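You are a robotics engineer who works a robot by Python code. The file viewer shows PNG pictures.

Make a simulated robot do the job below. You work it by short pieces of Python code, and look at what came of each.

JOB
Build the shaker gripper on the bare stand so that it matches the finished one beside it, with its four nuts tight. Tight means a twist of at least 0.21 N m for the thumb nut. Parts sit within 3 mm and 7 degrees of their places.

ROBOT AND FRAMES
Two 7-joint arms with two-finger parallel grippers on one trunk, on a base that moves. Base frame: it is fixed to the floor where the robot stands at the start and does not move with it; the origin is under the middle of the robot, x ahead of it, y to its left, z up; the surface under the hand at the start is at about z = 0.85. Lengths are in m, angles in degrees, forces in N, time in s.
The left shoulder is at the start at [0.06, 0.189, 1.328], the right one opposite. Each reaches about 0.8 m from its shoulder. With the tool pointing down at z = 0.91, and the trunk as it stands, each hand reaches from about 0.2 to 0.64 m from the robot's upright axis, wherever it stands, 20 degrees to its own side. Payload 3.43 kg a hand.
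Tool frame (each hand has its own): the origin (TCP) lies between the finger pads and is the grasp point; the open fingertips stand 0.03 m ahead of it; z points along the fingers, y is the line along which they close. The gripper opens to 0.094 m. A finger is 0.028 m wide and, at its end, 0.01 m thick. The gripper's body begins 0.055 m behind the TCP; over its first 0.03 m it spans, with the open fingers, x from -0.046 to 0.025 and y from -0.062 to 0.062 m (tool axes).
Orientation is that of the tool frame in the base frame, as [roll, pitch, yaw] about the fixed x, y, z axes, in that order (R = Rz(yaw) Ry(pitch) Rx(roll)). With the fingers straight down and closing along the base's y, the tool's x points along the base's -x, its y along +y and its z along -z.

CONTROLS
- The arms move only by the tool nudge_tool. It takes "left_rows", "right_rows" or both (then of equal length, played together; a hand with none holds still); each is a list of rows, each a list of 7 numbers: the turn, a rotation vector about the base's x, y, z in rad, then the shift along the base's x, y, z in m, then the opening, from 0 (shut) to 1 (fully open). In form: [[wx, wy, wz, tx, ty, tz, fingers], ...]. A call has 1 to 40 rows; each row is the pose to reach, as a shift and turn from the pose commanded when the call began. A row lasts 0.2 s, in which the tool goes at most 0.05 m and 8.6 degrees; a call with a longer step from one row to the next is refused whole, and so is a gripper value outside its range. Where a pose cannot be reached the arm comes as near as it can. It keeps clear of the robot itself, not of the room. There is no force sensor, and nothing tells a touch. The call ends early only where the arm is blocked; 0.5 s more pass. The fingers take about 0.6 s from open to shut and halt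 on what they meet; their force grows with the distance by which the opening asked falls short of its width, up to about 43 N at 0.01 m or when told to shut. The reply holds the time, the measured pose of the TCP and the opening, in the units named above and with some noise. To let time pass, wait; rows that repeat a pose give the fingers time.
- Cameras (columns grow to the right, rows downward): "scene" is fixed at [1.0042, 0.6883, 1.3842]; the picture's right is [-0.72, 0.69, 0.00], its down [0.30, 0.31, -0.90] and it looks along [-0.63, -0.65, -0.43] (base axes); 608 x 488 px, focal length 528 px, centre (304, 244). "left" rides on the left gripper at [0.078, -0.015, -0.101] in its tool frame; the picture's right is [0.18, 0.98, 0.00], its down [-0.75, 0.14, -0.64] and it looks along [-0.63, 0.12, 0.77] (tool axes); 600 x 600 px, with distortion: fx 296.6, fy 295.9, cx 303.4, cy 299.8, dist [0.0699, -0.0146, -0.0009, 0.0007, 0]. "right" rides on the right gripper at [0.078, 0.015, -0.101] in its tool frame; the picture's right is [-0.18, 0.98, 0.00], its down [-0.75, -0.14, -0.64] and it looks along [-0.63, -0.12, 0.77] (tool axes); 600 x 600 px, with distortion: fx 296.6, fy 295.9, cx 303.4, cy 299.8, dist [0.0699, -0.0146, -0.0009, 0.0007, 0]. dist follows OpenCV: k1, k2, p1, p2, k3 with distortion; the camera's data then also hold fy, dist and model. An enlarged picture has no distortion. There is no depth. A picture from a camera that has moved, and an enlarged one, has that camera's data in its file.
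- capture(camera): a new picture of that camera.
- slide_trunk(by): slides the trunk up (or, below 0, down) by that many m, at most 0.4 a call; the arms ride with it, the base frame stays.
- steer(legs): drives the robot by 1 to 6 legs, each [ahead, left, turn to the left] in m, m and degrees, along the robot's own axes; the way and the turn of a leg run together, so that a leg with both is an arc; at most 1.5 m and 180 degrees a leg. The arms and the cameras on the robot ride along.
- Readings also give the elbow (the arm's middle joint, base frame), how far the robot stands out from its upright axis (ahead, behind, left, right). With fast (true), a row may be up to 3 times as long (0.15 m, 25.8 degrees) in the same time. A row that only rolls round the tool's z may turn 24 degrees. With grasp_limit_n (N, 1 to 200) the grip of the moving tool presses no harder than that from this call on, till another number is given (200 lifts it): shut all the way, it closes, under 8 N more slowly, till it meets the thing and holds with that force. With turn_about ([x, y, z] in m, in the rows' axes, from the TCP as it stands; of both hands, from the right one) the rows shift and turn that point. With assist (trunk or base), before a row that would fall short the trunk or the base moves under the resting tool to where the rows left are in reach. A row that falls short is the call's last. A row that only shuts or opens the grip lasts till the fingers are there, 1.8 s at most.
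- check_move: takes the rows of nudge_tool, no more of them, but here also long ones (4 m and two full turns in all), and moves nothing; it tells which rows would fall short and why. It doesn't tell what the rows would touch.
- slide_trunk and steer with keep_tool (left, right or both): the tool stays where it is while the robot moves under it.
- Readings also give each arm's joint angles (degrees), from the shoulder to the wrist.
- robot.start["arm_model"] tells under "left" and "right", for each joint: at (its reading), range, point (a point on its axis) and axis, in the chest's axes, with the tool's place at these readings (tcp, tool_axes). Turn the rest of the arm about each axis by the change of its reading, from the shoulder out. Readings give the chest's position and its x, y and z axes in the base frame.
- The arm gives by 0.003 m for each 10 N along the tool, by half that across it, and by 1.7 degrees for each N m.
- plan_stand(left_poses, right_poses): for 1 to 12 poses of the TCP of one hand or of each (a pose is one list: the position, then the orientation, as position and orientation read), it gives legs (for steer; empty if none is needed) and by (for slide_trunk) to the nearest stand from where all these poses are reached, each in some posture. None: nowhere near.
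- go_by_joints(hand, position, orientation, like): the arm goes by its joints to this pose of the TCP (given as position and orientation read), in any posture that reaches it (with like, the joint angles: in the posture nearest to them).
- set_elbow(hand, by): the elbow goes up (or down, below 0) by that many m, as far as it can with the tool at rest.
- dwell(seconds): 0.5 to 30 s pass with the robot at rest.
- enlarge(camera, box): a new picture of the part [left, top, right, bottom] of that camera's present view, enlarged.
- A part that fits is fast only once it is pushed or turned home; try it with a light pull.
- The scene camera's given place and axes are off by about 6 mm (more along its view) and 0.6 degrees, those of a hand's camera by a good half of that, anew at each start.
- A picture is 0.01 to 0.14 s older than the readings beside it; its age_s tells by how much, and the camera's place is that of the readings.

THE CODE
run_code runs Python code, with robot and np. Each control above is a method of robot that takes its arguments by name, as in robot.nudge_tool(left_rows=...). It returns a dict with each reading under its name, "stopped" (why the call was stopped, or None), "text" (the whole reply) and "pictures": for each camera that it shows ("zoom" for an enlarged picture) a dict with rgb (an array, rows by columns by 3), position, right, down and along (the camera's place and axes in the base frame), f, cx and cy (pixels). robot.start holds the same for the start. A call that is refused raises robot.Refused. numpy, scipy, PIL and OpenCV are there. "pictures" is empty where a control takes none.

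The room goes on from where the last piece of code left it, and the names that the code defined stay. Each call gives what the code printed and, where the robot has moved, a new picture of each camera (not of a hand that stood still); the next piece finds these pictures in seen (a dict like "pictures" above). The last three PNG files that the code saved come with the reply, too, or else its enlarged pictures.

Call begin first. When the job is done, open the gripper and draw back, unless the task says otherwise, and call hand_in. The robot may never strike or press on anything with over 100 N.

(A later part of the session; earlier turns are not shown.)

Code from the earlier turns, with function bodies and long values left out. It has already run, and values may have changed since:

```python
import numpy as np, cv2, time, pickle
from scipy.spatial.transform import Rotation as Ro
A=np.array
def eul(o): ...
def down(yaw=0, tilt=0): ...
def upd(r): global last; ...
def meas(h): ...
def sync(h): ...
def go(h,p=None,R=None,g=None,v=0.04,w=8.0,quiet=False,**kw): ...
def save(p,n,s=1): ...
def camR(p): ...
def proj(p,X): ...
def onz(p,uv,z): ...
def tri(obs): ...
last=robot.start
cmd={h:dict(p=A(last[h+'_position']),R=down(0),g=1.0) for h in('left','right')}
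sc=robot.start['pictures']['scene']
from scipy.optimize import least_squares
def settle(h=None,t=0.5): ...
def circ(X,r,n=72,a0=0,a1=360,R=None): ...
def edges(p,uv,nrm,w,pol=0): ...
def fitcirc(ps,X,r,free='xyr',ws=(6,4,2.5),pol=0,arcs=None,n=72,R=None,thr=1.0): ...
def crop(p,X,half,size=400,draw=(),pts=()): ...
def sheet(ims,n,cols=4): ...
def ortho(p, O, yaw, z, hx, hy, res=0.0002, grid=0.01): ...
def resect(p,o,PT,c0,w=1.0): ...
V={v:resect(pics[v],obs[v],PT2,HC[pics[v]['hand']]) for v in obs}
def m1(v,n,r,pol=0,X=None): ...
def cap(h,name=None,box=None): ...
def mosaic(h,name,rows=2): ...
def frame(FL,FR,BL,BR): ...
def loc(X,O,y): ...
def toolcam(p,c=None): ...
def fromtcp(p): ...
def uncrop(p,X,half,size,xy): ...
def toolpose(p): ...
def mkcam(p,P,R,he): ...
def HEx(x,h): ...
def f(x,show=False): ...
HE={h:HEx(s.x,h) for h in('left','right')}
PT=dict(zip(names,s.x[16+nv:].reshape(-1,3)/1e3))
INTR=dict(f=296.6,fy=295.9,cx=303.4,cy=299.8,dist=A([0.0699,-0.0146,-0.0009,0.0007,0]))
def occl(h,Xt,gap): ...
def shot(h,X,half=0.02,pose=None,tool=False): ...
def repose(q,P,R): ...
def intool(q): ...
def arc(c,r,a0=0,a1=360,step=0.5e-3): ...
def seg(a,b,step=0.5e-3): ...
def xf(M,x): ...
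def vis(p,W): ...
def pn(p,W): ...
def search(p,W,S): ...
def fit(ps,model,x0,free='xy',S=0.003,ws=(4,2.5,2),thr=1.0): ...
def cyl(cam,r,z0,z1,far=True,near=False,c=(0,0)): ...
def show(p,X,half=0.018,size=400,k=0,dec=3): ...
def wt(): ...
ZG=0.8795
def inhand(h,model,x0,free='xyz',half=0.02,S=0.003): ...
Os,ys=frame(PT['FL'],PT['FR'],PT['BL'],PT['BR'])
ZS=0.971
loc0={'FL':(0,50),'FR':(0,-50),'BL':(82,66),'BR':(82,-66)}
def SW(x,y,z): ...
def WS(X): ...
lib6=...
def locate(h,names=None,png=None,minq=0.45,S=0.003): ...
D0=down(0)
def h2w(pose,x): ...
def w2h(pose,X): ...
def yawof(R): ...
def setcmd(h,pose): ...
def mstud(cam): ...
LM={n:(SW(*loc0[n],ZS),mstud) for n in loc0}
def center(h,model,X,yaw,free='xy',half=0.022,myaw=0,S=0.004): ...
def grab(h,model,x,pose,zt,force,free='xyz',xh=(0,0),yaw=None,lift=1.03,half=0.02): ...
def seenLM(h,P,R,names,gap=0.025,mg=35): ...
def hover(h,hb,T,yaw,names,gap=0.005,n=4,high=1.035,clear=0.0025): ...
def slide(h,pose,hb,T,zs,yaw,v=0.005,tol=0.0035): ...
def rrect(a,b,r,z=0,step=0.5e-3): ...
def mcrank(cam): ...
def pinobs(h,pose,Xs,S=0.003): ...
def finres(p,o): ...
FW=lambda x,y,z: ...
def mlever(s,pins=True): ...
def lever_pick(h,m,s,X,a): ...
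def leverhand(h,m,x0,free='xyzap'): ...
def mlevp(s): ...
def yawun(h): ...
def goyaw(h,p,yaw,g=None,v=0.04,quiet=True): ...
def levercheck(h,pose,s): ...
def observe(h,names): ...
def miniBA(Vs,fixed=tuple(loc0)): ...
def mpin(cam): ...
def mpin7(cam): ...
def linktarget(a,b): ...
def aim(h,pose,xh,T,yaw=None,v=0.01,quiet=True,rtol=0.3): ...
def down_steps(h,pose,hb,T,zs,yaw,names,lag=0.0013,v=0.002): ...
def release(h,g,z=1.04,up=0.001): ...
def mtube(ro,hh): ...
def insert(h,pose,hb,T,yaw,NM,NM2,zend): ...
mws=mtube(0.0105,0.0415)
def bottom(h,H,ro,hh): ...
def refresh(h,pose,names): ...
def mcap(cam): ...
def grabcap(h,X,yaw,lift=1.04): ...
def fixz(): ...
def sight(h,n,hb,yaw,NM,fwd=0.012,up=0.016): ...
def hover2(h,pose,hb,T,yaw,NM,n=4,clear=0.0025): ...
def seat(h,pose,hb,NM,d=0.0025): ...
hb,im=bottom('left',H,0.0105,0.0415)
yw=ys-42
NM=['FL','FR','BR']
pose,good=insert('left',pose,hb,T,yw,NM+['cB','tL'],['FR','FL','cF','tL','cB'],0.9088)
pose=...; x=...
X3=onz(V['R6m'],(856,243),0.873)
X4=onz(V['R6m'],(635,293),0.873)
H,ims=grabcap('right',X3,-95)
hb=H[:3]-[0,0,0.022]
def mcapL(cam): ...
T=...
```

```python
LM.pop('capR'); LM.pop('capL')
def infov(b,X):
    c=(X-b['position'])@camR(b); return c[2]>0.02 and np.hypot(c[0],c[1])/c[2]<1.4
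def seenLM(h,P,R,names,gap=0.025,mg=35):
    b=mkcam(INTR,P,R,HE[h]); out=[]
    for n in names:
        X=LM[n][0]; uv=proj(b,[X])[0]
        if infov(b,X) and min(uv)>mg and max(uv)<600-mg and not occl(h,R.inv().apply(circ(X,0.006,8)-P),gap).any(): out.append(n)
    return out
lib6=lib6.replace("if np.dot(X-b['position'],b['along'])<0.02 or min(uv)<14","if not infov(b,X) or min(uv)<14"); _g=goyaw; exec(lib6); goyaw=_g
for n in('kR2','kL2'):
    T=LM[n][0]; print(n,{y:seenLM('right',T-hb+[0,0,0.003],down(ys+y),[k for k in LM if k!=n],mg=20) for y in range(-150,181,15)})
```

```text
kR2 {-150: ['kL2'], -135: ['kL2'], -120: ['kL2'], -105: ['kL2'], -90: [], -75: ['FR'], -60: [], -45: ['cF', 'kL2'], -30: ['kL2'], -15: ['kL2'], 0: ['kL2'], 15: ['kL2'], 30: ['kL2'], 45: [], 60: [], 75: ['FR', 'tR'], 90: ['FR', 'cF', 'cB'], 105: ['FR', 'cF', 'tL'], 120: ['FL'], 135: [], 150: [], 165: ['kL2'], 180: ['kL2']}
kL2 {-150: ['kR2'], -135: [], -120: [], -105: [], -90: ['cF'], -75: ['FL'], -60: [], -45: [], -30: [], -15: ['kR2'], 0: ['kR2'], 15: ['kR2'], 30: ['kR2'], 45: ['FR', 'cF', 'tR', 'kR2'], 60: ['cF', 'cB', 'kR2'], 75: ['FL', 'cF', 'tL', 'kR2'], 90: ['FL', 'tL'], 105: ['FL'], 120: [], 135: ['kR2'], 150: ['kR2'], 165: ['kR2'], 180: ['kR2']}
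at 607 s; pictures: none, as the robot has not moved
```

```python
def placecap(h,n,H,hd,NM,extra):
    hb=H[:3]-[0,0,0.022]; yw=ys+hd
    goyaw(h,SW(-60,0,1.05),yw); settle(); pose=locate(h,list(loc0)); refresh(h,pose,extra+[n])
    pose=sight(h,n,hb,yw,NM); T=LM[n][0]
    pose=hover2(h,pose,hb,T,yw,NM)
    pose=down_steps(h,pose,hb,T,[0.9463,0.9435,0.940,0.935,0.931,0.9278],yw,NM,lag=0.0016)
    x,q=inhand(h,mcap,H,'xy',0.024)
    return pose,hb,show(q,x[:3]-[0,0,0.01],0.024)
goyaw('right',[0.33,-0.30,1.05],0)
NM=['FL','cF','tL','kR2']
pose,hb,im=placecap('right','kL2',H,72,NM,['cF','tL','kR2','cB','tR']); save(im,'a.png')
```

```text
locate ['FR', 'BR'] corr [-0.5  0.8 -0.9  0.4  0.4 -0.3] res 0.5 sd [0.28 0.14 0.42] true-cmd [-1.4  0.   1. ] [0.02 0.02 0.1 ]
  cF [ 26.13  -0.03 943.9 ] moved 0.25 0.98
  kR2 [-110.88  -44.98  946.1 ] moved 0.27 0.83
  cB [ 64.13   0.53 943.9 ] moved 0.32 1.0
  tR [ 45.26 -50.12 943.9 ] moved 0.26 0.98
  kL2 [-111.25   42.86  946.1 ] moved 0.96 0.64
 locate ['FL', 'cF', 'tL'] corr [-1.5  0.5 -1.5 -0.2  0.2 -0.6] res 1.2 sd [0.38 0.16 0.34] true-cmd [0.9 2.  1.2] [-0.05  0.04  0.08]
  kL2 [-110.43   42.84  946.1 ] moved 0.82 0.69
 locate ['FL', 'cF', 'tL', 'kR2'] corr [-0.4  1.3 -1.5 -0.   0.7  1.2] res 1.1 sd [0.08 0.08 0.19] true-cmd [-0.6 -1.7  0.1] [0.01 0.04 0.12]
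  at [-110.72   41.06  953.21]
 locate ['FL', 'cF', 'tL', 'kR2'] corr [-0.7  1.  -0.5 -0.3  0.4  0.8] res 1.3 sd [0.07 0.07 0.18] true-cmd [ 0.1 -0.6  0.1] [ 0.05 -0.02  0.  ]
  at [-110.23   42.32  948.67]
 locate ['FL', 'cF', 'tL', 'kR2'] corr [-0.8  0.9 -0.5 -0.3  0.4  0.7] res 1.5 sd [0.08 0.07 0.18] true-cmd [-0.2 -0.1  0.3] [ 0.  0. -0.]
  at [-110.66   42.72  948.9 ]
 locate ['FL', 'cF', 'tL', 'kR2'] corr [-0.2  1.  -1.5 -0.2  1.   2.8] res 1.3 sd [0.07 0.07 0.19] true-cmd [-0.2  0.3 -0.4] [-0.04  0.   -0.  ]
  want z 946.3 at [-110.73   43.06  945.88]
 locate ['cF', 'tL', 'kR2'] corr [-1.4  0.5 -0.4 -0.3  0.6  1.3] res 2.3 sd [0.08 0.08 0.25] true-cmd [ 0.1 -0.4 -1.1] [-0.05  0.02  0.  ]
  want z 943.5 at [-110.28   42.43  942.42]
 locate ['cF', 'tL', 'kR2'] corr [-1.   0.6 -0.4 -0.5  0.6  1.1] res 1.9 sd [0.08 0.08 0.25] true-cmd [-0.3  0.2  0.8] [ 0. -0.  0.]
  want z 940.0 at [-110.71   42.94  940.81]
 locate ['cF', 'tL', 'kR2'] corr [-1.2  1.4 -1.1 -0.5  1.1  2.6] res 1.1 sd [0.08 0.08 0.25] true-cmd [0.1 0.4 0.2] [0.02 0.01 0.03]
  want z 935.0 at [-110.41   43.29  935.21]
 locate ['cF', 'kR2'] corr [-0.7  0.2 -0.6  0.1  0.7  2.9] res 0.7 sd [0.08 0.07 0.24] true-cmd [-0.3 -0.8  0.1] [ 0.04 -0.01  0.01]
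  want z 931.0 at [-110.54   42.01  931.09]
 locate ['cF', 'kR2'] corr [-1.5  0.4 -1.1  0.1  0.8  2.5] res 0.7 sd [0.08 0.07 0.24] true-cmd [-0.1  0.3  0.4] [ 0.04 -0.06 -0.02]
  want z 927.8 at [-110.52   43.1   928.16]
 in hand [  0.22  -0.07 -10.97] [0. 0. 0.] 0.93
at 627 s; pictures: scene, right, a.png
```

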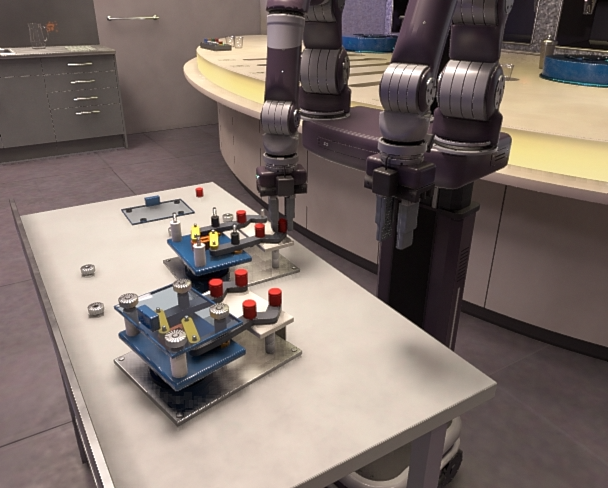

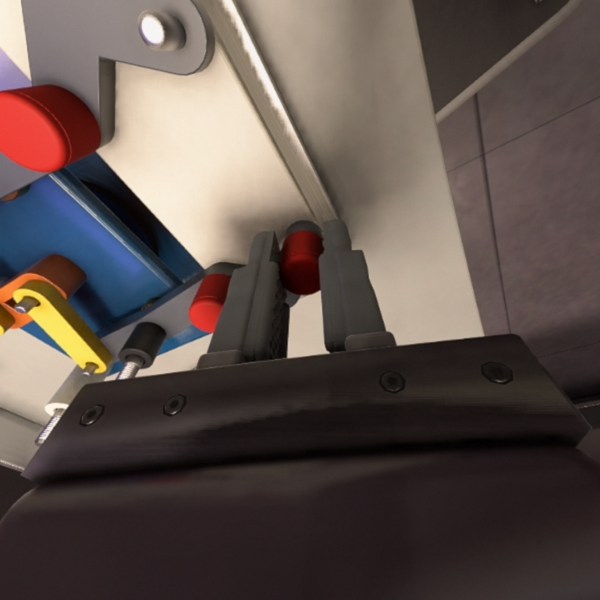

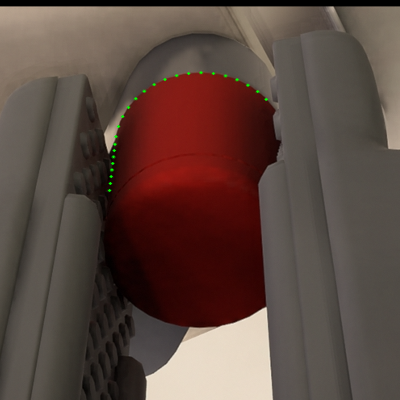

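```python
seat('right',pose,hb,['cF','kR2']); release('right',0.31,1.04); LM.pop('kL2')
goyaw('right',[0.30,-0.35,1.04],0); goyaw('right',[X4[0],X4[1],1.03],-95,g=0.38); go('right',[X4[0],X4[1],ZG+0.035],quiet=True); settle()
H,ims=grabcap('right',X4,-95)
goyaw('right',[0.33,-0.30,1.05],0)
NM=['FR','cF','cB','tR']
pose,hb,im=placecap('right','kR2',H,88,NM,['cF','tL','cB','tR']); sheet(ims+[im],'a.png')
```

```text
locate ['cF', 'kR2'] corr [-1.5  0.4 -1.2  0.2  0.8  2.6] res 0.7 sd [0.08 0.07 0.24] true-cmd [-0.1  0.3  2.8] [ 0.02 -0.13 -0.01]
  pushed, at [-110.52   43.1   928.07]
 part [ 0.2135 -0.5371  0.8717  0.    ] 1.0 in hand frame [  2.    1.7 -42.2]
 part [ 0.2134 -0.5377  0.8717  0.    ] 1.0 in hand frame [ -1.8  -2.  -12.8]
 settled [ 0.2137 -0.5373  0.8827] err [0.3 0.4 1. ] rot [0.  0.1 0. ] gap 0.0206
 in hand [ -0.2   -0.11 -11.38] [0. 0. 0.] 0.97
 z by readings [0.8829 0.8828] -11.15
 H [ -0.26  -0.09 -11.27] 0.97
 locate ['FR', 'BL'] corr [-0.3  0.9 -0.8  0.1  0.3 -0.1] res 0.3 sd [0.19 0.13 0.36] true-cmd [0.5 1.6 0.9] [-0.24  0.15 -0.31]
  cF [ 26.13  -0.05 943.9 ] moved 0.03 1.0
  tL [ 45.6   50.36 943.9 ] moved 0.84 0.96
  cB [ 64.09   0.42 943.9 ] moved 0.12 0.99
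  tR [ 45.27 -50.13 943.9 ] moved 0.01 0.99
  kR2 [-110.76  -44.84  946.1 ] moved 0.19 0.79
 locate ['FR', 'cF', 'cB', 'tR'] corr [-1.2  0.8 -1.1 -0.4  0.3  0.6] res 1.2 sd [0.38 0.15 0.37] true-cmd [ 1.9  1.2 -0.6] [-0.29  0.17 -0.34]
  kR2 [-110.42  -43.69  946.1 ] moved 1.2 0.72
 locate ['FR', 'cF', 'cB', 'tR'] corr [-0.6  1.  -1.4  0.1  0.7 -0.4] res 0.9 sd [0.39 0.17 0.36] true-cmd [-0.2  0.1  0.6] [ 0.09 -0.03  0.21]
  at [-110.6   -43.58  953.69]
 locate ['FR', 'cF', 'cB', 'tR'] corr [-0.2  0.8 -0.4 -0.   0.3  0.1] res 0.5 sd [0.36 0.16 0.32] true-cmd [-0.1 -0.1 -0.5] [-0.06 -0.08 -0.  ]
  at [-110.42  -43.85  948.06]
 locate ['FR', 'cF', 'cB', 'tR'] corr [-0.5  0.9 -1.1 -0.5  0.6 -0.1] res 0.5 sd [0.37 0.16 0.33] true-cmd [-0.3  0.   0.2] [0.05 0.04 0.01]
  want z 946.3 at [-110.78  -43.71  946.48]
 locate ['FR', 'cF', 'cB', 'tR'] corr [-1.   0.7 -1.  -0.5  0.7 -0.3] res 0.6 sd [0.38 0.16 0.33] true-cmd [-0.3  0.1  0.7] [-0.02 -0.03  0.04]
  want z 943.5 at [-110.75  -43.66  944.19]
 locate ['FR', 'cF', 'cB', 'tR'] corr [ 0.   0.3 -1.3  0.1  0.9  0.1] res 0.8 sd [0.37 0.16 0.31] true-cmd [ 0.1 -0.1  0.1] [ 0.03  0.01 -0.02]
  want z 940.0 at [-110.34  -43.8   940.06]
 locate ['FR', 'cF', 'cB'] corr [-0.6  1.1 -0.3 -0.1  0.3  0. ] res 0.4 sd [0.49 0.19 0.36] true-cmd [-0.4 -0.8  0.4] [-0.05  0.02 -0.02]
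  want z 935.0 at [-110.6   -44.57  935.41]
 locate ['FR', 'cF', 'cB'] corr [-0.3  0.8 -0.6 -0.3  0.7 -0.1] res 0.6 sd [0.49 0.18 0.34] true-cmd [-0.8 -0.3 -0.7] [ 0.02 -0.03 -0.01]
  want z 931.0 at [-111.13  -44.17  930.33]
 locate ['FR', 'cF', 'cB'] corr [-0.8  0.1 -1.4 -0.4  0.8 -0.3] res 0.7 sd [0.53 0.19 0.37] true-cmd [ 0.5 -0.1  0. ] [0.05 0.02 0.01]
  want z 927.8 at [-109.88  -43.65  927.81]
 in hand [ -0.41  -0.12 -11.27] [0. 0. 0.] 0.97
at 664 s; pictures: scene, right, a.png
```

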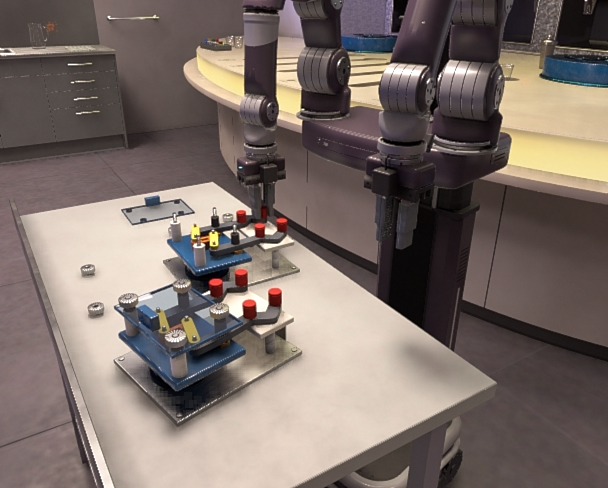

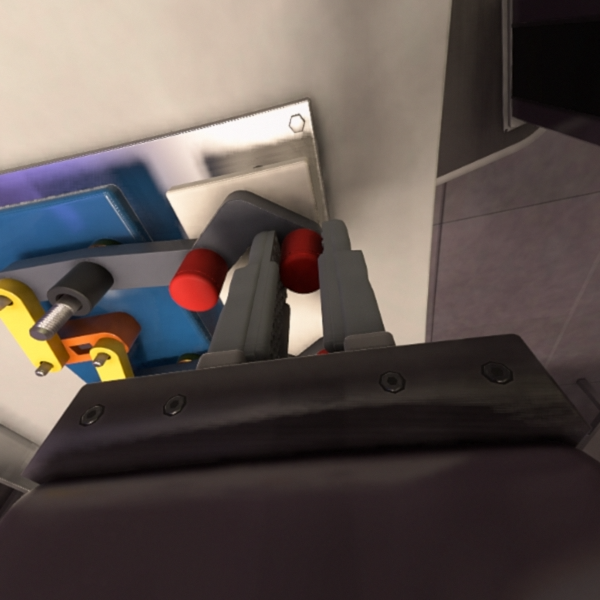

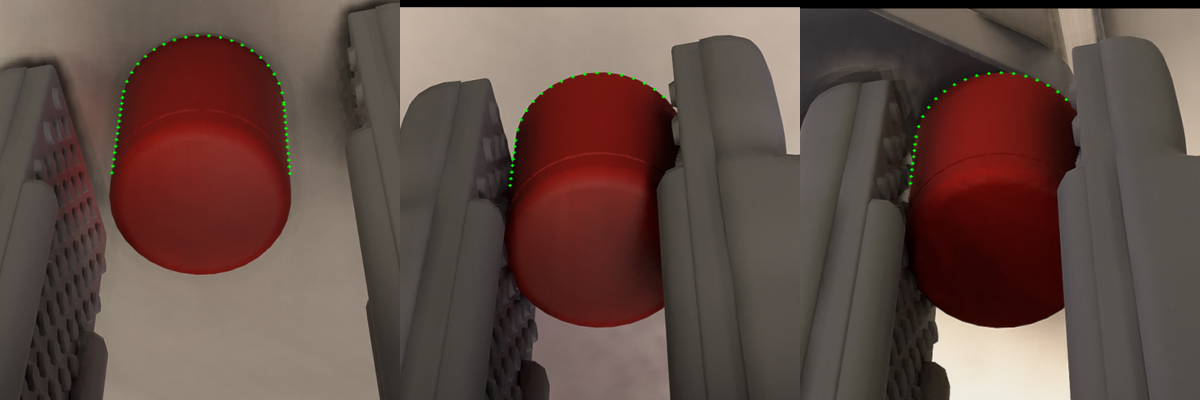

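```python
seat('right',pose,hb,['FR','cF','cB']); release('right',0.31,1.06); LM.pop('kR2')
goyaw('right',SW(-10,0,1.08),ys); settle(); m=mosaic('right','chk1'); save(m['rgb'][30:1000,350:1450],'b.png',0.8)
Oc=(PT['cFa']+PT['cFb'])/2; d=(PT['cFa']-PT['cFb']+PT['cBa']-PT['cBb']); ac=np.degrees(np.arctan2(d[1],d[0]))-90; print(Oc,ac)
RC=Ro.from_euler('z',ac,degrees=True); Xh=Oc*[1,1,0]+RC.apply([0.085,0,0])+[0,0,0.87]; print(Xh)
goyaw('right',[Xh[0],Xh[1],1.05],ac+90,g=0.36); go('right',[Xh[0],Xh[1],0.96]); settle()
m=mosaic('right','cov'); qc=mkcam(m,*toolpose(m),HE['right'])
save(ortho(qc,Oc,ac,0.854,(-0.02,0.11),(-0.09,0.09),0.0002,0.01),'a.png')
```

```text
locate ['FR', 'cF', 'cB'] corr [-1.1  0.  -1.2 -0.1  0.1 -0.4] res 0.6 sd [0.54 0.19 0.37] true-cmd [0.1 0.2 2.6] [-0.07  0.1   0.02]
  pushed, at [-110.41  -43.55  927.89]
[ 0.3745 -0.473   0.8518] -103.87247394652289
[ 0.3542 -0.5555  0.87  ]
right t 677.0 p [ 0.3552 -0.5549  0.9619] err mm [1.  0.6 1.9] rot [ 0.1 -0.   0.3] gap 0.0334
at 677 s; pictures: scene, right, b.png, a.png
```

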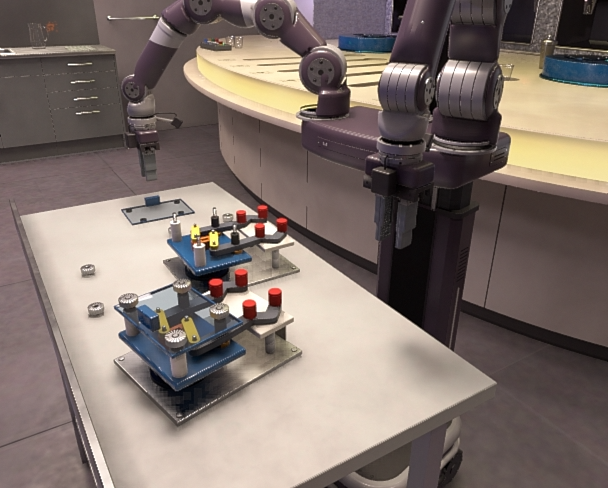

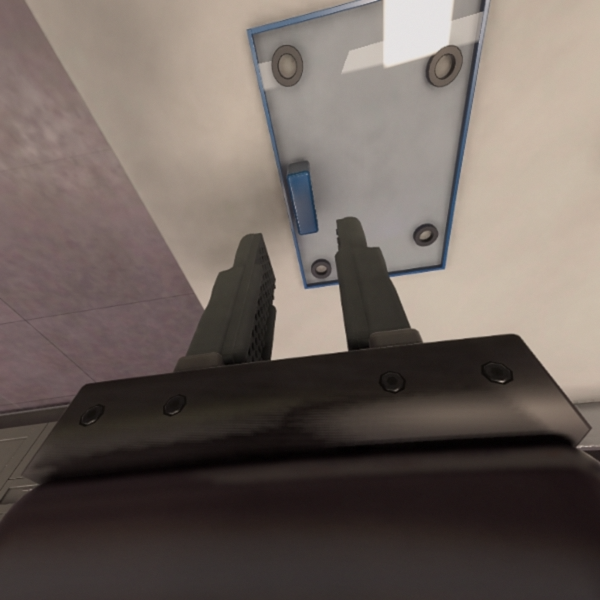

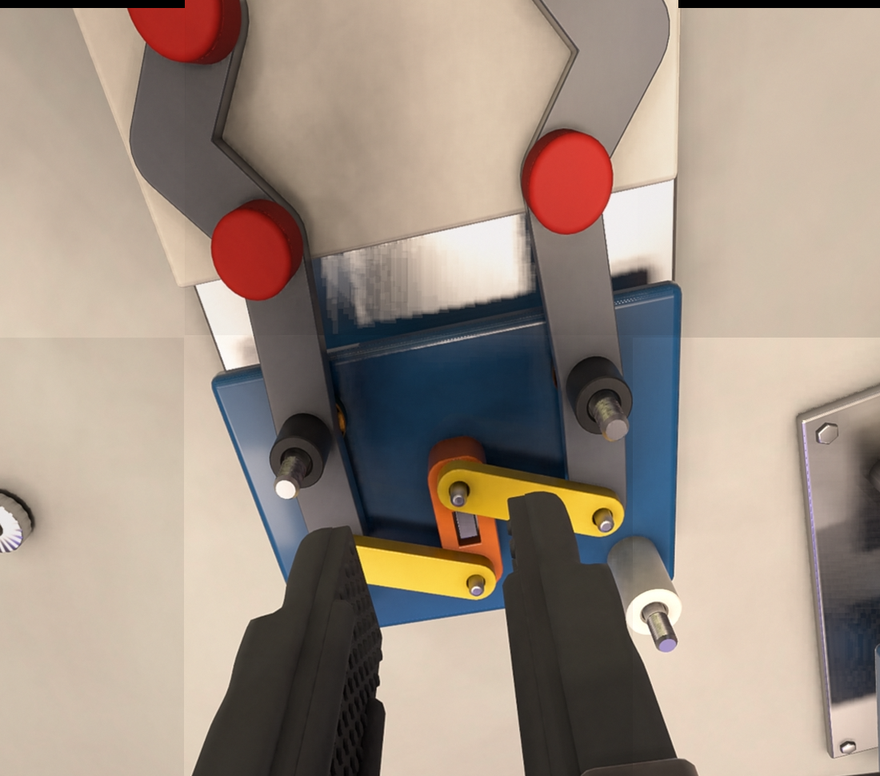

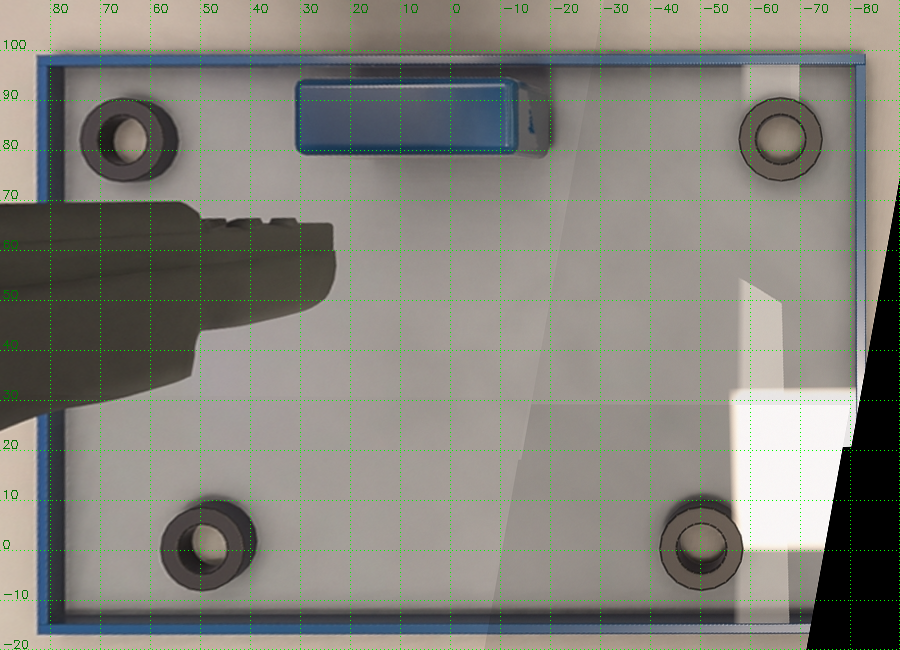

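```python
HC4=A([[*loc0[n],0] for n in loc0])/1e3
mcov=np.concatenate([arc(c,r) for c in HC4 for r in(0.008,0.005)])
def coverfit(h,x0,free,hand=False,S=0.004):
    P,R=meas(h); pose=None; ps=[]; x0=np.r_[x0,np.zeros(6-len(x0))]
    for c in xf(np.c_[HC4,HC4],x0)[:,:3]:
        W=h2w((P,R),c) if hand else c; b=mkcam(INTR,P,R,HE[h]); uv=proj(b,[W])[0]
        if not infov(b,W) or min(uv)<10 or max(uv)>590 or occl(h,R.inv().apply(circ(W,0.008,12)-P),last[h+'_finger_gap']).mean()>0.6: continue
        p=shot(h,W,0.016,pose); pose=(p['P'],p['R']); ps.append((intool(p) if hand else p,c))
    O=[];ims=[]
    for p,c in ps:
        x,k=fit(p,np.concatenate([arc([0,0,0],0.008),arc([0,0,0],0.005)]),[*c,0],'xy',S=S,ws=(4,3,2)); ims.append(show(p,x[:3],0.013,250)); cv2.putText(ims[-1],'%.2f'%k,(4,16),0,0.5,(255,255,255),1)
        if k>0.45: O.append((p,int(np.argmin(np.linalg.norm(xf(np.c_[HC4,HC4],x0)[:,:3]-c,axis=1))),proj(p,[x[:3]])[0]))
    idx=['xyzarp'.index(c) for c in free]; sc=A([1e3,1e3,1e3,1,1,1])[idx]
    def f(y):
        z=x0.copy(); z[idx]=y/sc; Wc=xf(np.c_[HC4,HC4],z)[:,:3]
        return np.r_[np.concatenate([(proj(p,[Wc[i]])[0]-uv)/p['f']/0.0005 for p,i,uv in O]),(y-x0[idx]*sc)/5]
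    s=least_squares(f,x0[idx]*sc); x=x0.copy(); x[idx]=s.x/sc
    print(' cover',np.round(x[:3]*1e3,2),np.round(x[3:],2),'n',len(O),'res',np.round(np.abs(s.fun[:2*len(O)]).max(),1),'sd',np.round(np.sqrt(np.diag(np.linalg.inv(s.jac.T@s.jac))),2))
    return x,pose,ims
x,pose,ims=coverfit('right',[Oc[0],Oc[1],0.855,ac],'xyza')
# handle centre (85,0); fingertips 4 mm above the cover's top
xh=A([0,0.085,-0.034]); yw=x[3]+90
aim('right',pose,xh-[0,0,0.022],x[:3],yw); settle(); x,pose,ims=coverfit('right',x,'xyza'); print(w2h(pose,x[:3]))
p=shot('right',[0,0,0.035],0.035,pose,tool=True); ims.append(cv2.resize(p['rgb'],(250,250)))
Hh=xf(rrect(0.0062,0.02,0.0012,0.021)+[0.085,0,0,0,0,0],x)[:,:3]; save(crop(p,Hh.mean(0),0.035,500,[Hh[::3]]),'b.png'); sheet(ims,'a.png',5)
```

```text
cover [ 374.41 -473.1   853.8 ] [-103.77    0.      0.  ] n 4 res 0.3 sd [0.06 0.05 0.15 0.04]
 cover [ 374.63 -472.61  853.96] [-103.77    0.      0.  ] n 4 res 0.6 sd [0.05 0.04 0.1  0.03]
[ 0.0004  0.0854 -0.0558]
at 680 s; pictures: scene, right, b.png, a.png
```

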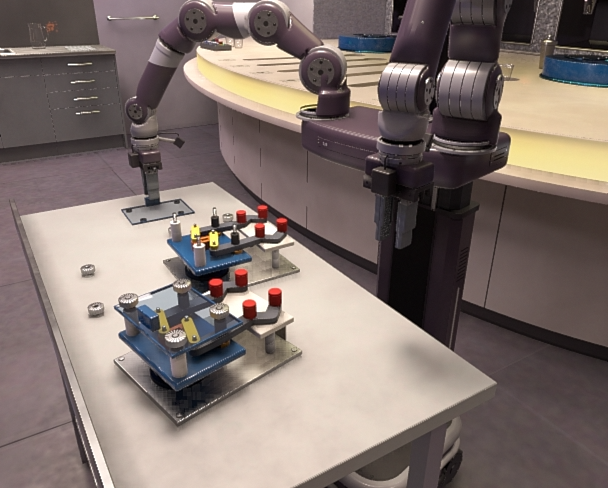

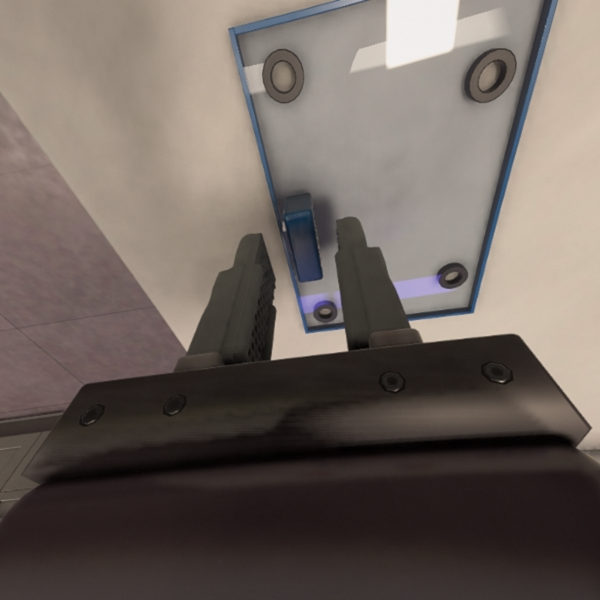

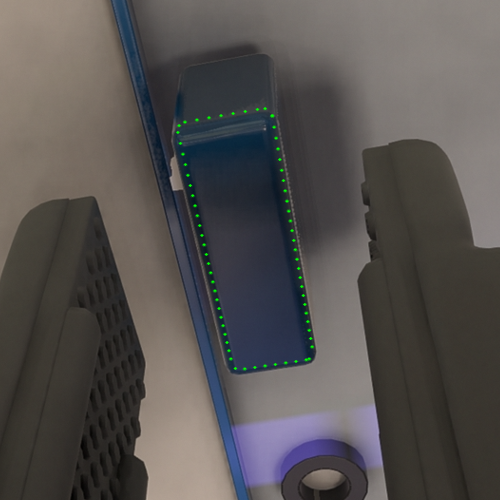

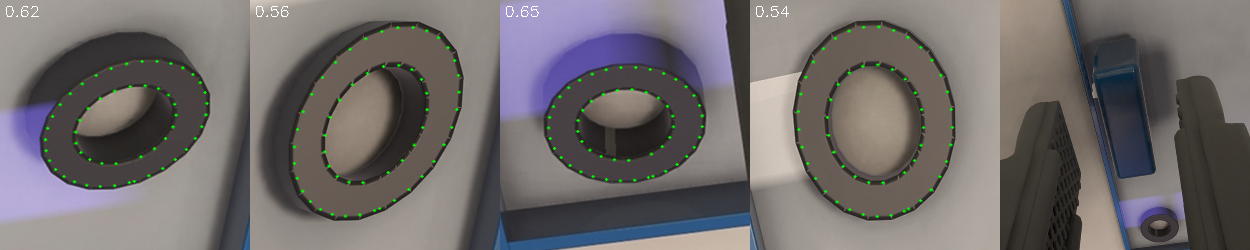

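```python
xh=A([0,0.085,-0.033]); aim('right',pose,xh,x[:3],yw,v=0.008); go('right',g=0,grasp_limit_n=45,quiet=True); settle('right')
H0,_,_=coverfit('right',[*xh,-90],'xyzarp',hand=True)
go('right',cmd['right']['p']+[0,0,0.02],v=0.005,quiet=True); settle(); H1,_,ims=coverfit('right',H0,'xyzarp',hand=True,S=0.006)
go('right',cmd['right']['p']*[1,1,0]+[0,0,1.06],v=0.02,quiet=True); settle(t=1.5); H,_,ims=coverfit('right',H1,'xyzarp',hand=True); sheet(ims,'a.png',5)
```

```text
settled [ 0.3556 -0.5557  0.8879] err [ 0.9 -0.4  1.2] rot [-0.3 -0.4 -0.2] gap 0.0131
 cover [ -1.84  84.76 -31.96] [-89.56  -0.74   3.05] n 3 res 0.2 sd [0.11 0.19 0.38 0.16 0.34 2.33]
 cover [ -1.6   85.25 -32.92] [-89.97   0.09  -4.44] n 3 res 0.3 sd [0.04 0.05 0.09 0.06 0.1  1.41]
 cover [ -1.74  85.05 -32.46] [-89.87  -0.19  -1.18] n 3 res 0.2 sd [0.04 0.07 0.16 0.11 0.18 2.  ]
at 687 s; pictures: scene, right, a.png
```

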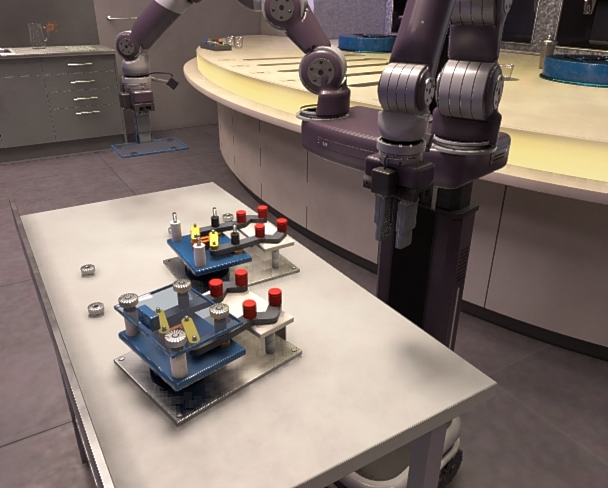

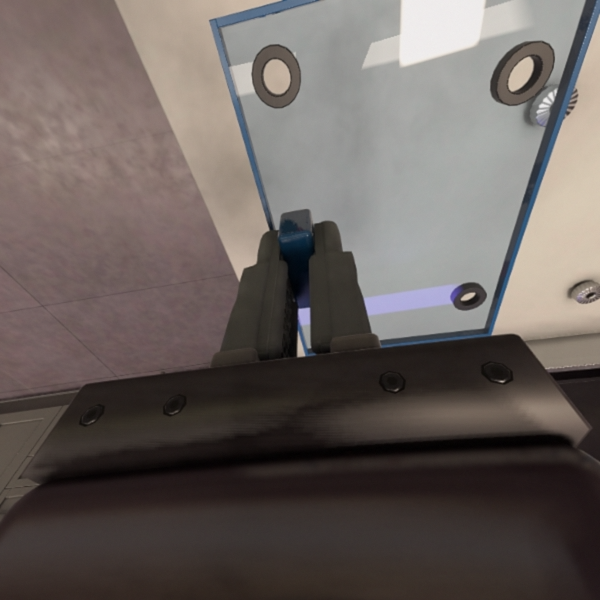

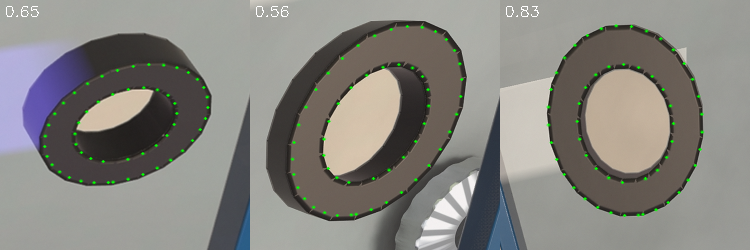

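```python
H,_,_=coverfit('right',[*H[:4],0,-0.3],'xyzar',hand=True)
hb=H[:3]-[0,0,0.0047]; T=SW(0,0,ZS); yw=ys-H[3]; print(yw)
R=down(yw); P=T-(R*D0.inv()).apply(hb); print(P)
goyaw('right',[0.46,-0.33,1.06],30,v=0.03); goyaw('right',[P[0],P[1],1.06],yw,v=0.03); go('right',P+[0,0,0.03],quiet=True); settle()
pose=locate('right',['FL','FR','BR']); ims=list(locate.ims); print(WS(h2w(pose,hb))); refresh('right',pose,['cF','cB','tR','tL'])
sheet(ims,'a.png')
```

```text
cover [ -1.76  84.99 -32.35] [-89.8   -0.29  -0.3 ] n 3 res 0.1 sd [0.04 0.04 0.09 0.03 0.08]
77.17296571683374
[ 0.5077 -0.1428  1.0081]
 locate ['FL', 'FR', 'BR'] corr [-0.7  1.7 -1.3 -0.   0.  -1.4] res 0.7 sd [0.1  0.1  0.18] true-cmd [-0.3  1.2  0.2] [ 0.23 -0.16 -0.4 ]
[  -0.5     1.87 1001.08]
  cF [ 26.06  -0.26 943.9 ] moved 0.22 0.95
  cB [ 64.06   0.27 943.9 ] moved 0.15 0.84
  tR [ 45.51 -50.2  943.9 ] moved 0.25 1.0
at 693 s; pictures: scene, right, a.png
```

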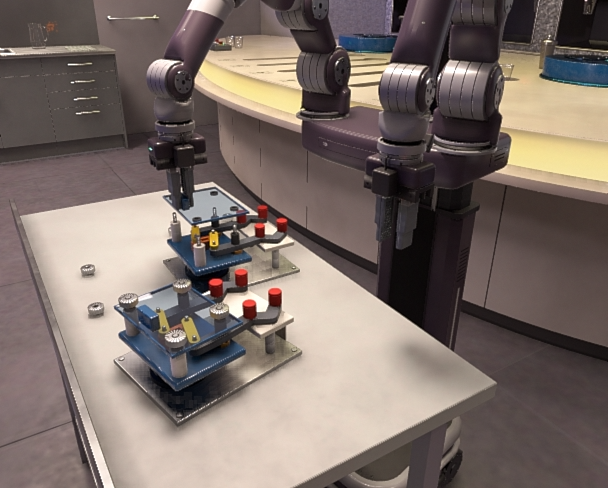

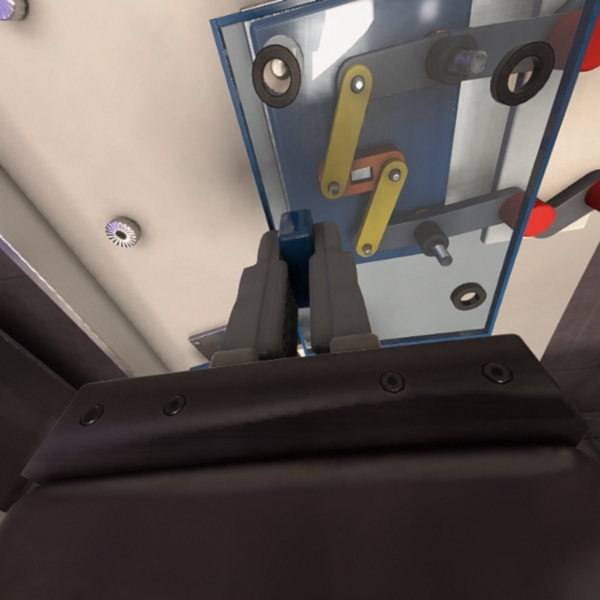

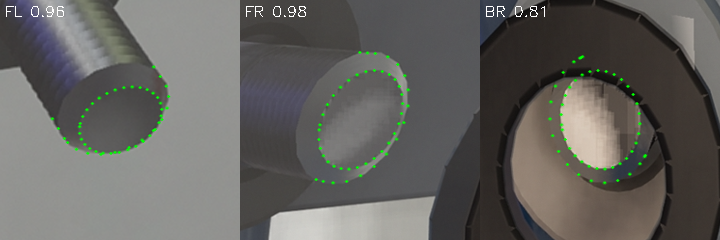

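```python
HB4=xf(np.c_[HC4-[0,0,0.0047],HC4],H)[:,:3]; hb=HB4.mean(0); T=SW(41,0,ZS); NM=['BR','cF','tR','cB']
def holes(pose): 
    E=A([WS(h2w(pose,b))-[*loc0[n],0] for b,n in zip(HB4,loc0)]); print('  holes',np.round(E,1).tolist()); return E
for z,rt in((0.985,0.15),(0.977,0.25),(0.9738,0.3),(0.9738,0.3)):
    aim('right',pose,hb,[T[0],T[1],z],yw,rtol=rt); settle(); pose=locate('right',NM); E=holes(pose)
    if z<0.975 and np.abs(E[:,:2]).max()<0.6: break
ims=[]
for n in('BR','FR','FL'):
    p=shot('right',LM[n][0],0.016,pose); ims.append(crop(p,LM[n][0],0.014,350,[xf(mstud(A([0,0,1.])),[*LM[n][0],0,0,0])[::2,:3]]))
sheet(ims,'a.png')
```

```text
locate ['BR', 'cF', 'tR', 'cB'] corr [-1.2  0.5 -1.1  0.  -0.6  0.2] res 3.2 sd [0.1  0.08 0.3 ] true-cmd [-0.5  0.2 -0.4] [ 0.25 -0.14  0.1 ]
  holes [[-0.6, 0.1, 984.2], [-0.4, 0.1, 984.3], [-0.6, 0.3, 984.8], [-0.4, 0.3, 984.8]]
 locate ['BR', 'cF', 'tR', 'cB'] corr [-0.5  1.3 -0.8  0.3 -0.9 -0.5] res 4.1 sd [0.1  0.08 0.29] true-cmd [ 1.1  0.7 -1.1] [-0.11  0.25  0.14]
  holes [[0.7, 0.6, 975.6], [0.9, 0.6, 976.4], [0.6, 0.8, 975.6], [1.0, 0.8, 976.6]]
 locate ['BR', 'cF', 'tR', 'cB'] corr [-0.7  0.5 -0.8  0.1 -0.7 -0.8] res 2.1 sd [0.09 0.07 0.25] true-cmd [ 0.2 -0.5  0. ] [-0.17  0.26  0.13]
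  holes [[0.1, -0.8, 973.5], [0.3, -0.8, 974.4], [0.1, -0.6, 973.4], [0.4, -0.6, 974.6]]
 locate ['BR', 'cF', 'tR', 'cB'] corr [-0.8  0.6 -0.7 -0.  -0.5 -0.4] res 2.6 sd [0.09 0.07 0.27] true-cmd [-0.2 -0.5 -0.3] [ 0.14 -0.18 -0.35]
  holes [[0.3, 0.1, 973.0], [-0.4, 0.1, 973.2], [0.4, -0.4, 973.6], [-0.5, -0.4, 973.8]]
at 697 s; pictures: scene, right, a.png
```

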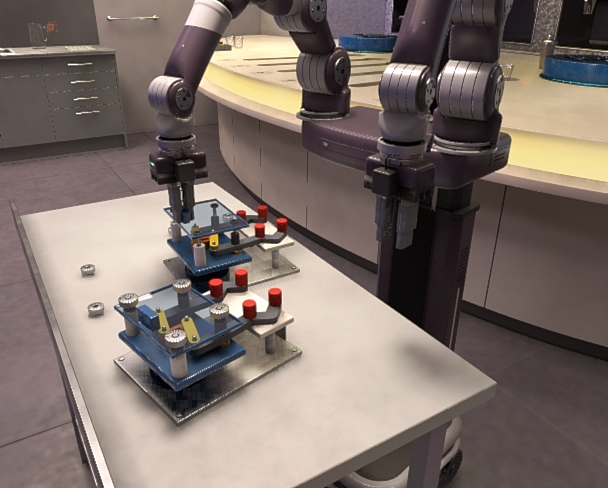

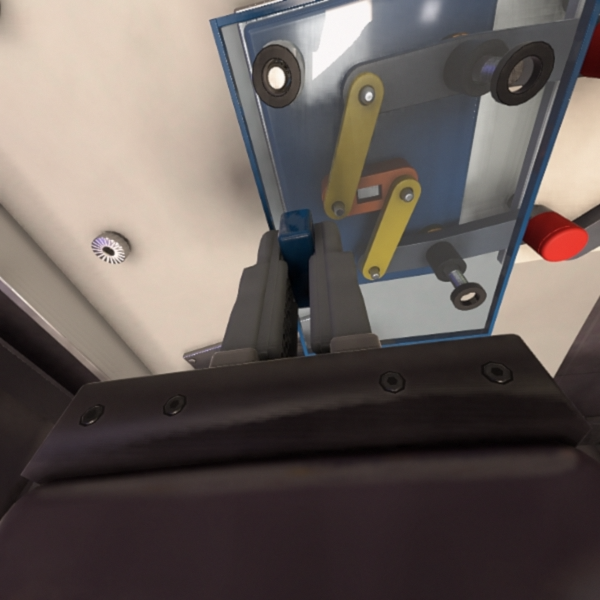

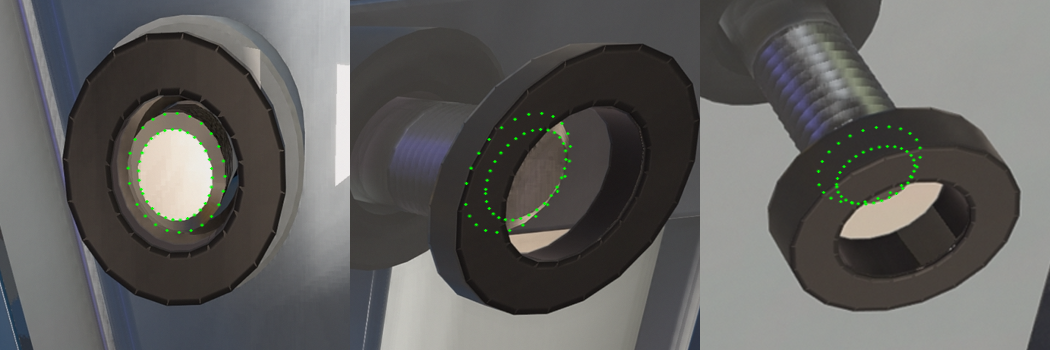

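```python
pose=down_steps('right',pose,hb,T,[0.9712,0.968,0.963],yw,NM,lag=0.0016); holes(pose)
Hn,_,_=coverfit('right',H,'xyzar',hand=True)
if h2w(pose,hb)[2]<0.965 and abs(Hn[2]-H[2])<0.002:
    pose=down_steps('right',pose,hb,T,[0.957,0.9525,0.9497],yw,['BR','FR','FL','cF','tR'],lag=0.0016); holes(pose)
Hn,_,ims=coverfit('right',H,'xyzar',hand=True); sheet(ims,'a.png')
```

```text
locate ['BR', 'cF', 'tR', 'cB'] corr [-0.9  1.6 -0.6  0.  -0.4 -0.1] res 1.5 sd [0.08 0.07 0.23] true-cmd [0.4 0.4 0.3] [-0.01 -0.05 -0.01]
  want z 971.2 at [ 41.3    0.5  971.46]
 locate ['BR', 'cF', 'tR', 'cB'] corr [-0.6  1.3 -0.9 -0.2 -0.5 -0.1] res 2.5 sd [0.08 0.07 0.26] true-cmd [ 0.1 -0.8 -0.3] [ 0.05  0.07 -0.  ]
  want z 968.0 at [ 41.26  -0.68 967.73]
 locate ['BR', 'cF', 'tR', 'cB'] corr [-0.2  0.8 -0.7  0.  -0.7 -0.5] res 1.9 sd [0.08 0.06 0.22] true-cmd [-0.4  0.6  0.2] [-0.   -0.03  0.  ]
  want z 963.0 at [ 40.53   0.56 963.13]
  holes [[-0.1, 0.8, 962.8], [-0.8, 0.8, 962.9], [-0.0, 0.3, 963.4], [-0.9, 0.3, 963.5]]
 cover [ -1.68  84.97 -32.55] [-89.89  -0.26  -0.3 ] n 3 res 0.1 sd [0.04 0.04 0.09 0.03 0.08]
 locate ['BR', 'FR', 'FL', 'cF', 'tR'] corr [-0.6  0.5 -0.8 -0.3  0.1 -1.3] res 0.5 sd [0.05 0.05 0.12] true-cmd [-0.6 -0.6  0.5] [-0.02  0.03 -0.02]
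  want z 957.0 at [ 40.53  -0.71 957.52]
 locate ['BR', 'FR', 'FL', 'cF', 'tR'] corr [-0.3  1.3 -1.5 -1.1  0.2 -1.8] res 2.0 sd [0.05 0.05 0.12] true-cmd [ 0.3 -0.4 -1.6] [0.02 0.09 0.02]
  want z 952.5 at [ 41.27  -0.31 950.99]
 locate ['BR', 'FR', 'FL', 'cF', 'tR'] corr [-0.7  1.1 -1.8 -0.3  0.1 -1.5] res 0.8 sd [0.05 0.05 0.12] true-cmd [-0.4  0.6  1.1] [ 0.09 -0.1   0.12]
  want z 949.7 at [ 40.54   0.52 950.78]
  holes [[-0.2, 0.7, 950.5], [-0.7, 0.7, 950.5], [-0.2, 0.3, 951.1], [-0.8, 0.3, 951.1]]
 cover [ -1.66  84.96 -32.67] [-89.9   -0.24  -0.3 ] n 3 res 0.2 sd [0.04 0.04 0.09 0.03 0.08]
at 705 s; pictures: scene, right, a.png
```

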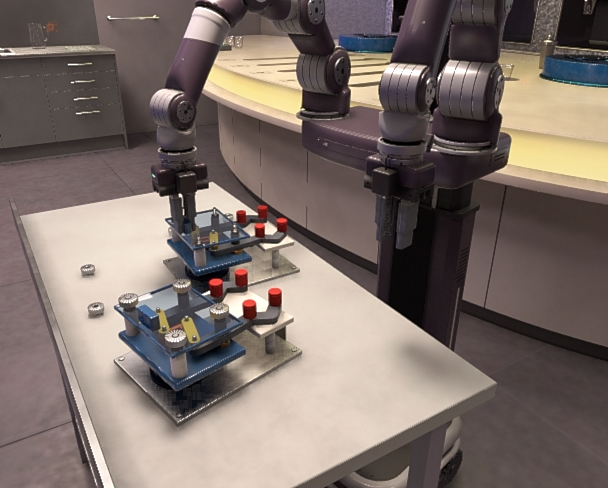

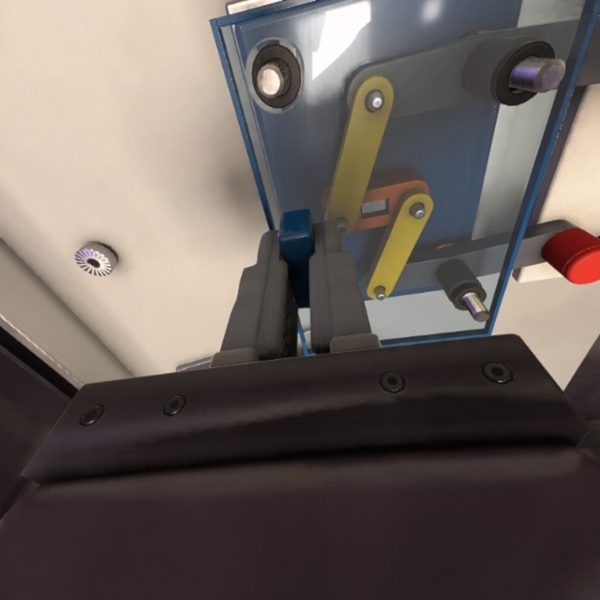

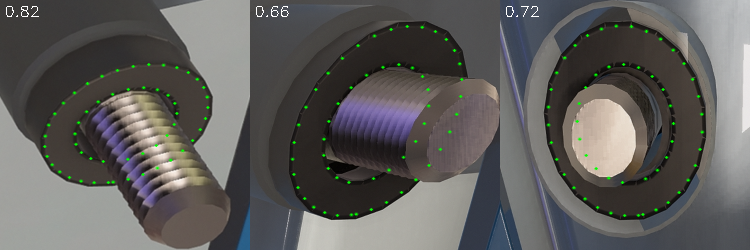

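```python
release('right',0.30,1.05,up=0.0005)
X=PT['nut3']*[1,1,0]+[0,0,0.8645]
goyaw('right',[X[0],X[1],1.04],30,g=0.45); go('right',[X[0],X[1],ZG+0.03],quiet=True); settle()
p1=shot('right',X-[0,0,0.004],0.022); c1,r1,k=fitcirc(p1,X,0.0051,ws=(25,12,5,3)); print(c1,r1,k,p1['P'])
goyaw('right',None,-120); settle()
p2=shot('right',X-[0,0,0.004],0.022); c2,r2,k=fitcirc(p2,X,0.0051,ws=(25,12,5,3)); print(c2,r2,k,p2['P'])
Xn,e=tri([(p1,proj(p1,[c1])[0]),(p2,proj(p2,[c2])[0])]); print(Xn,e,[fitcirc(p,Xn,0.0051,ws=(4,3))[1] for p in(p1,p2)])
sheet([crop(p,Xn-[0,0,0.004],0.02,600,[arc(Xn,0.0051)[::2,:3],arc(Xn,0.0135)[::2,:3],arc(Xn-[0,0,0.010],0.0135)[::2,:3]]) for p in(p1,p2)],'a.png')
uv=proj(sc,[Xn])[0]; print(uv); z=cap('scene',None,[60,245,130,325]); save(z,'b.png')
```

```text
[ 0.4102 -0.3601  0.8645] 0.004938587856933809 0.46 [ 0.4107 -0.3605  0.9115]
[ 0.4105 -0.3583  0.8645] 0.005142337627261079 1.0 [ 0.4101 -0.359   0.911 ]
[ 0.4104 -0.3594  0.8633] [0.64, 0.64] [0.004905469591173795, 0.005001057704934572]
[180.4313 233.1457]
at 717 s; pictures: scene, right, a.png, b.png
```

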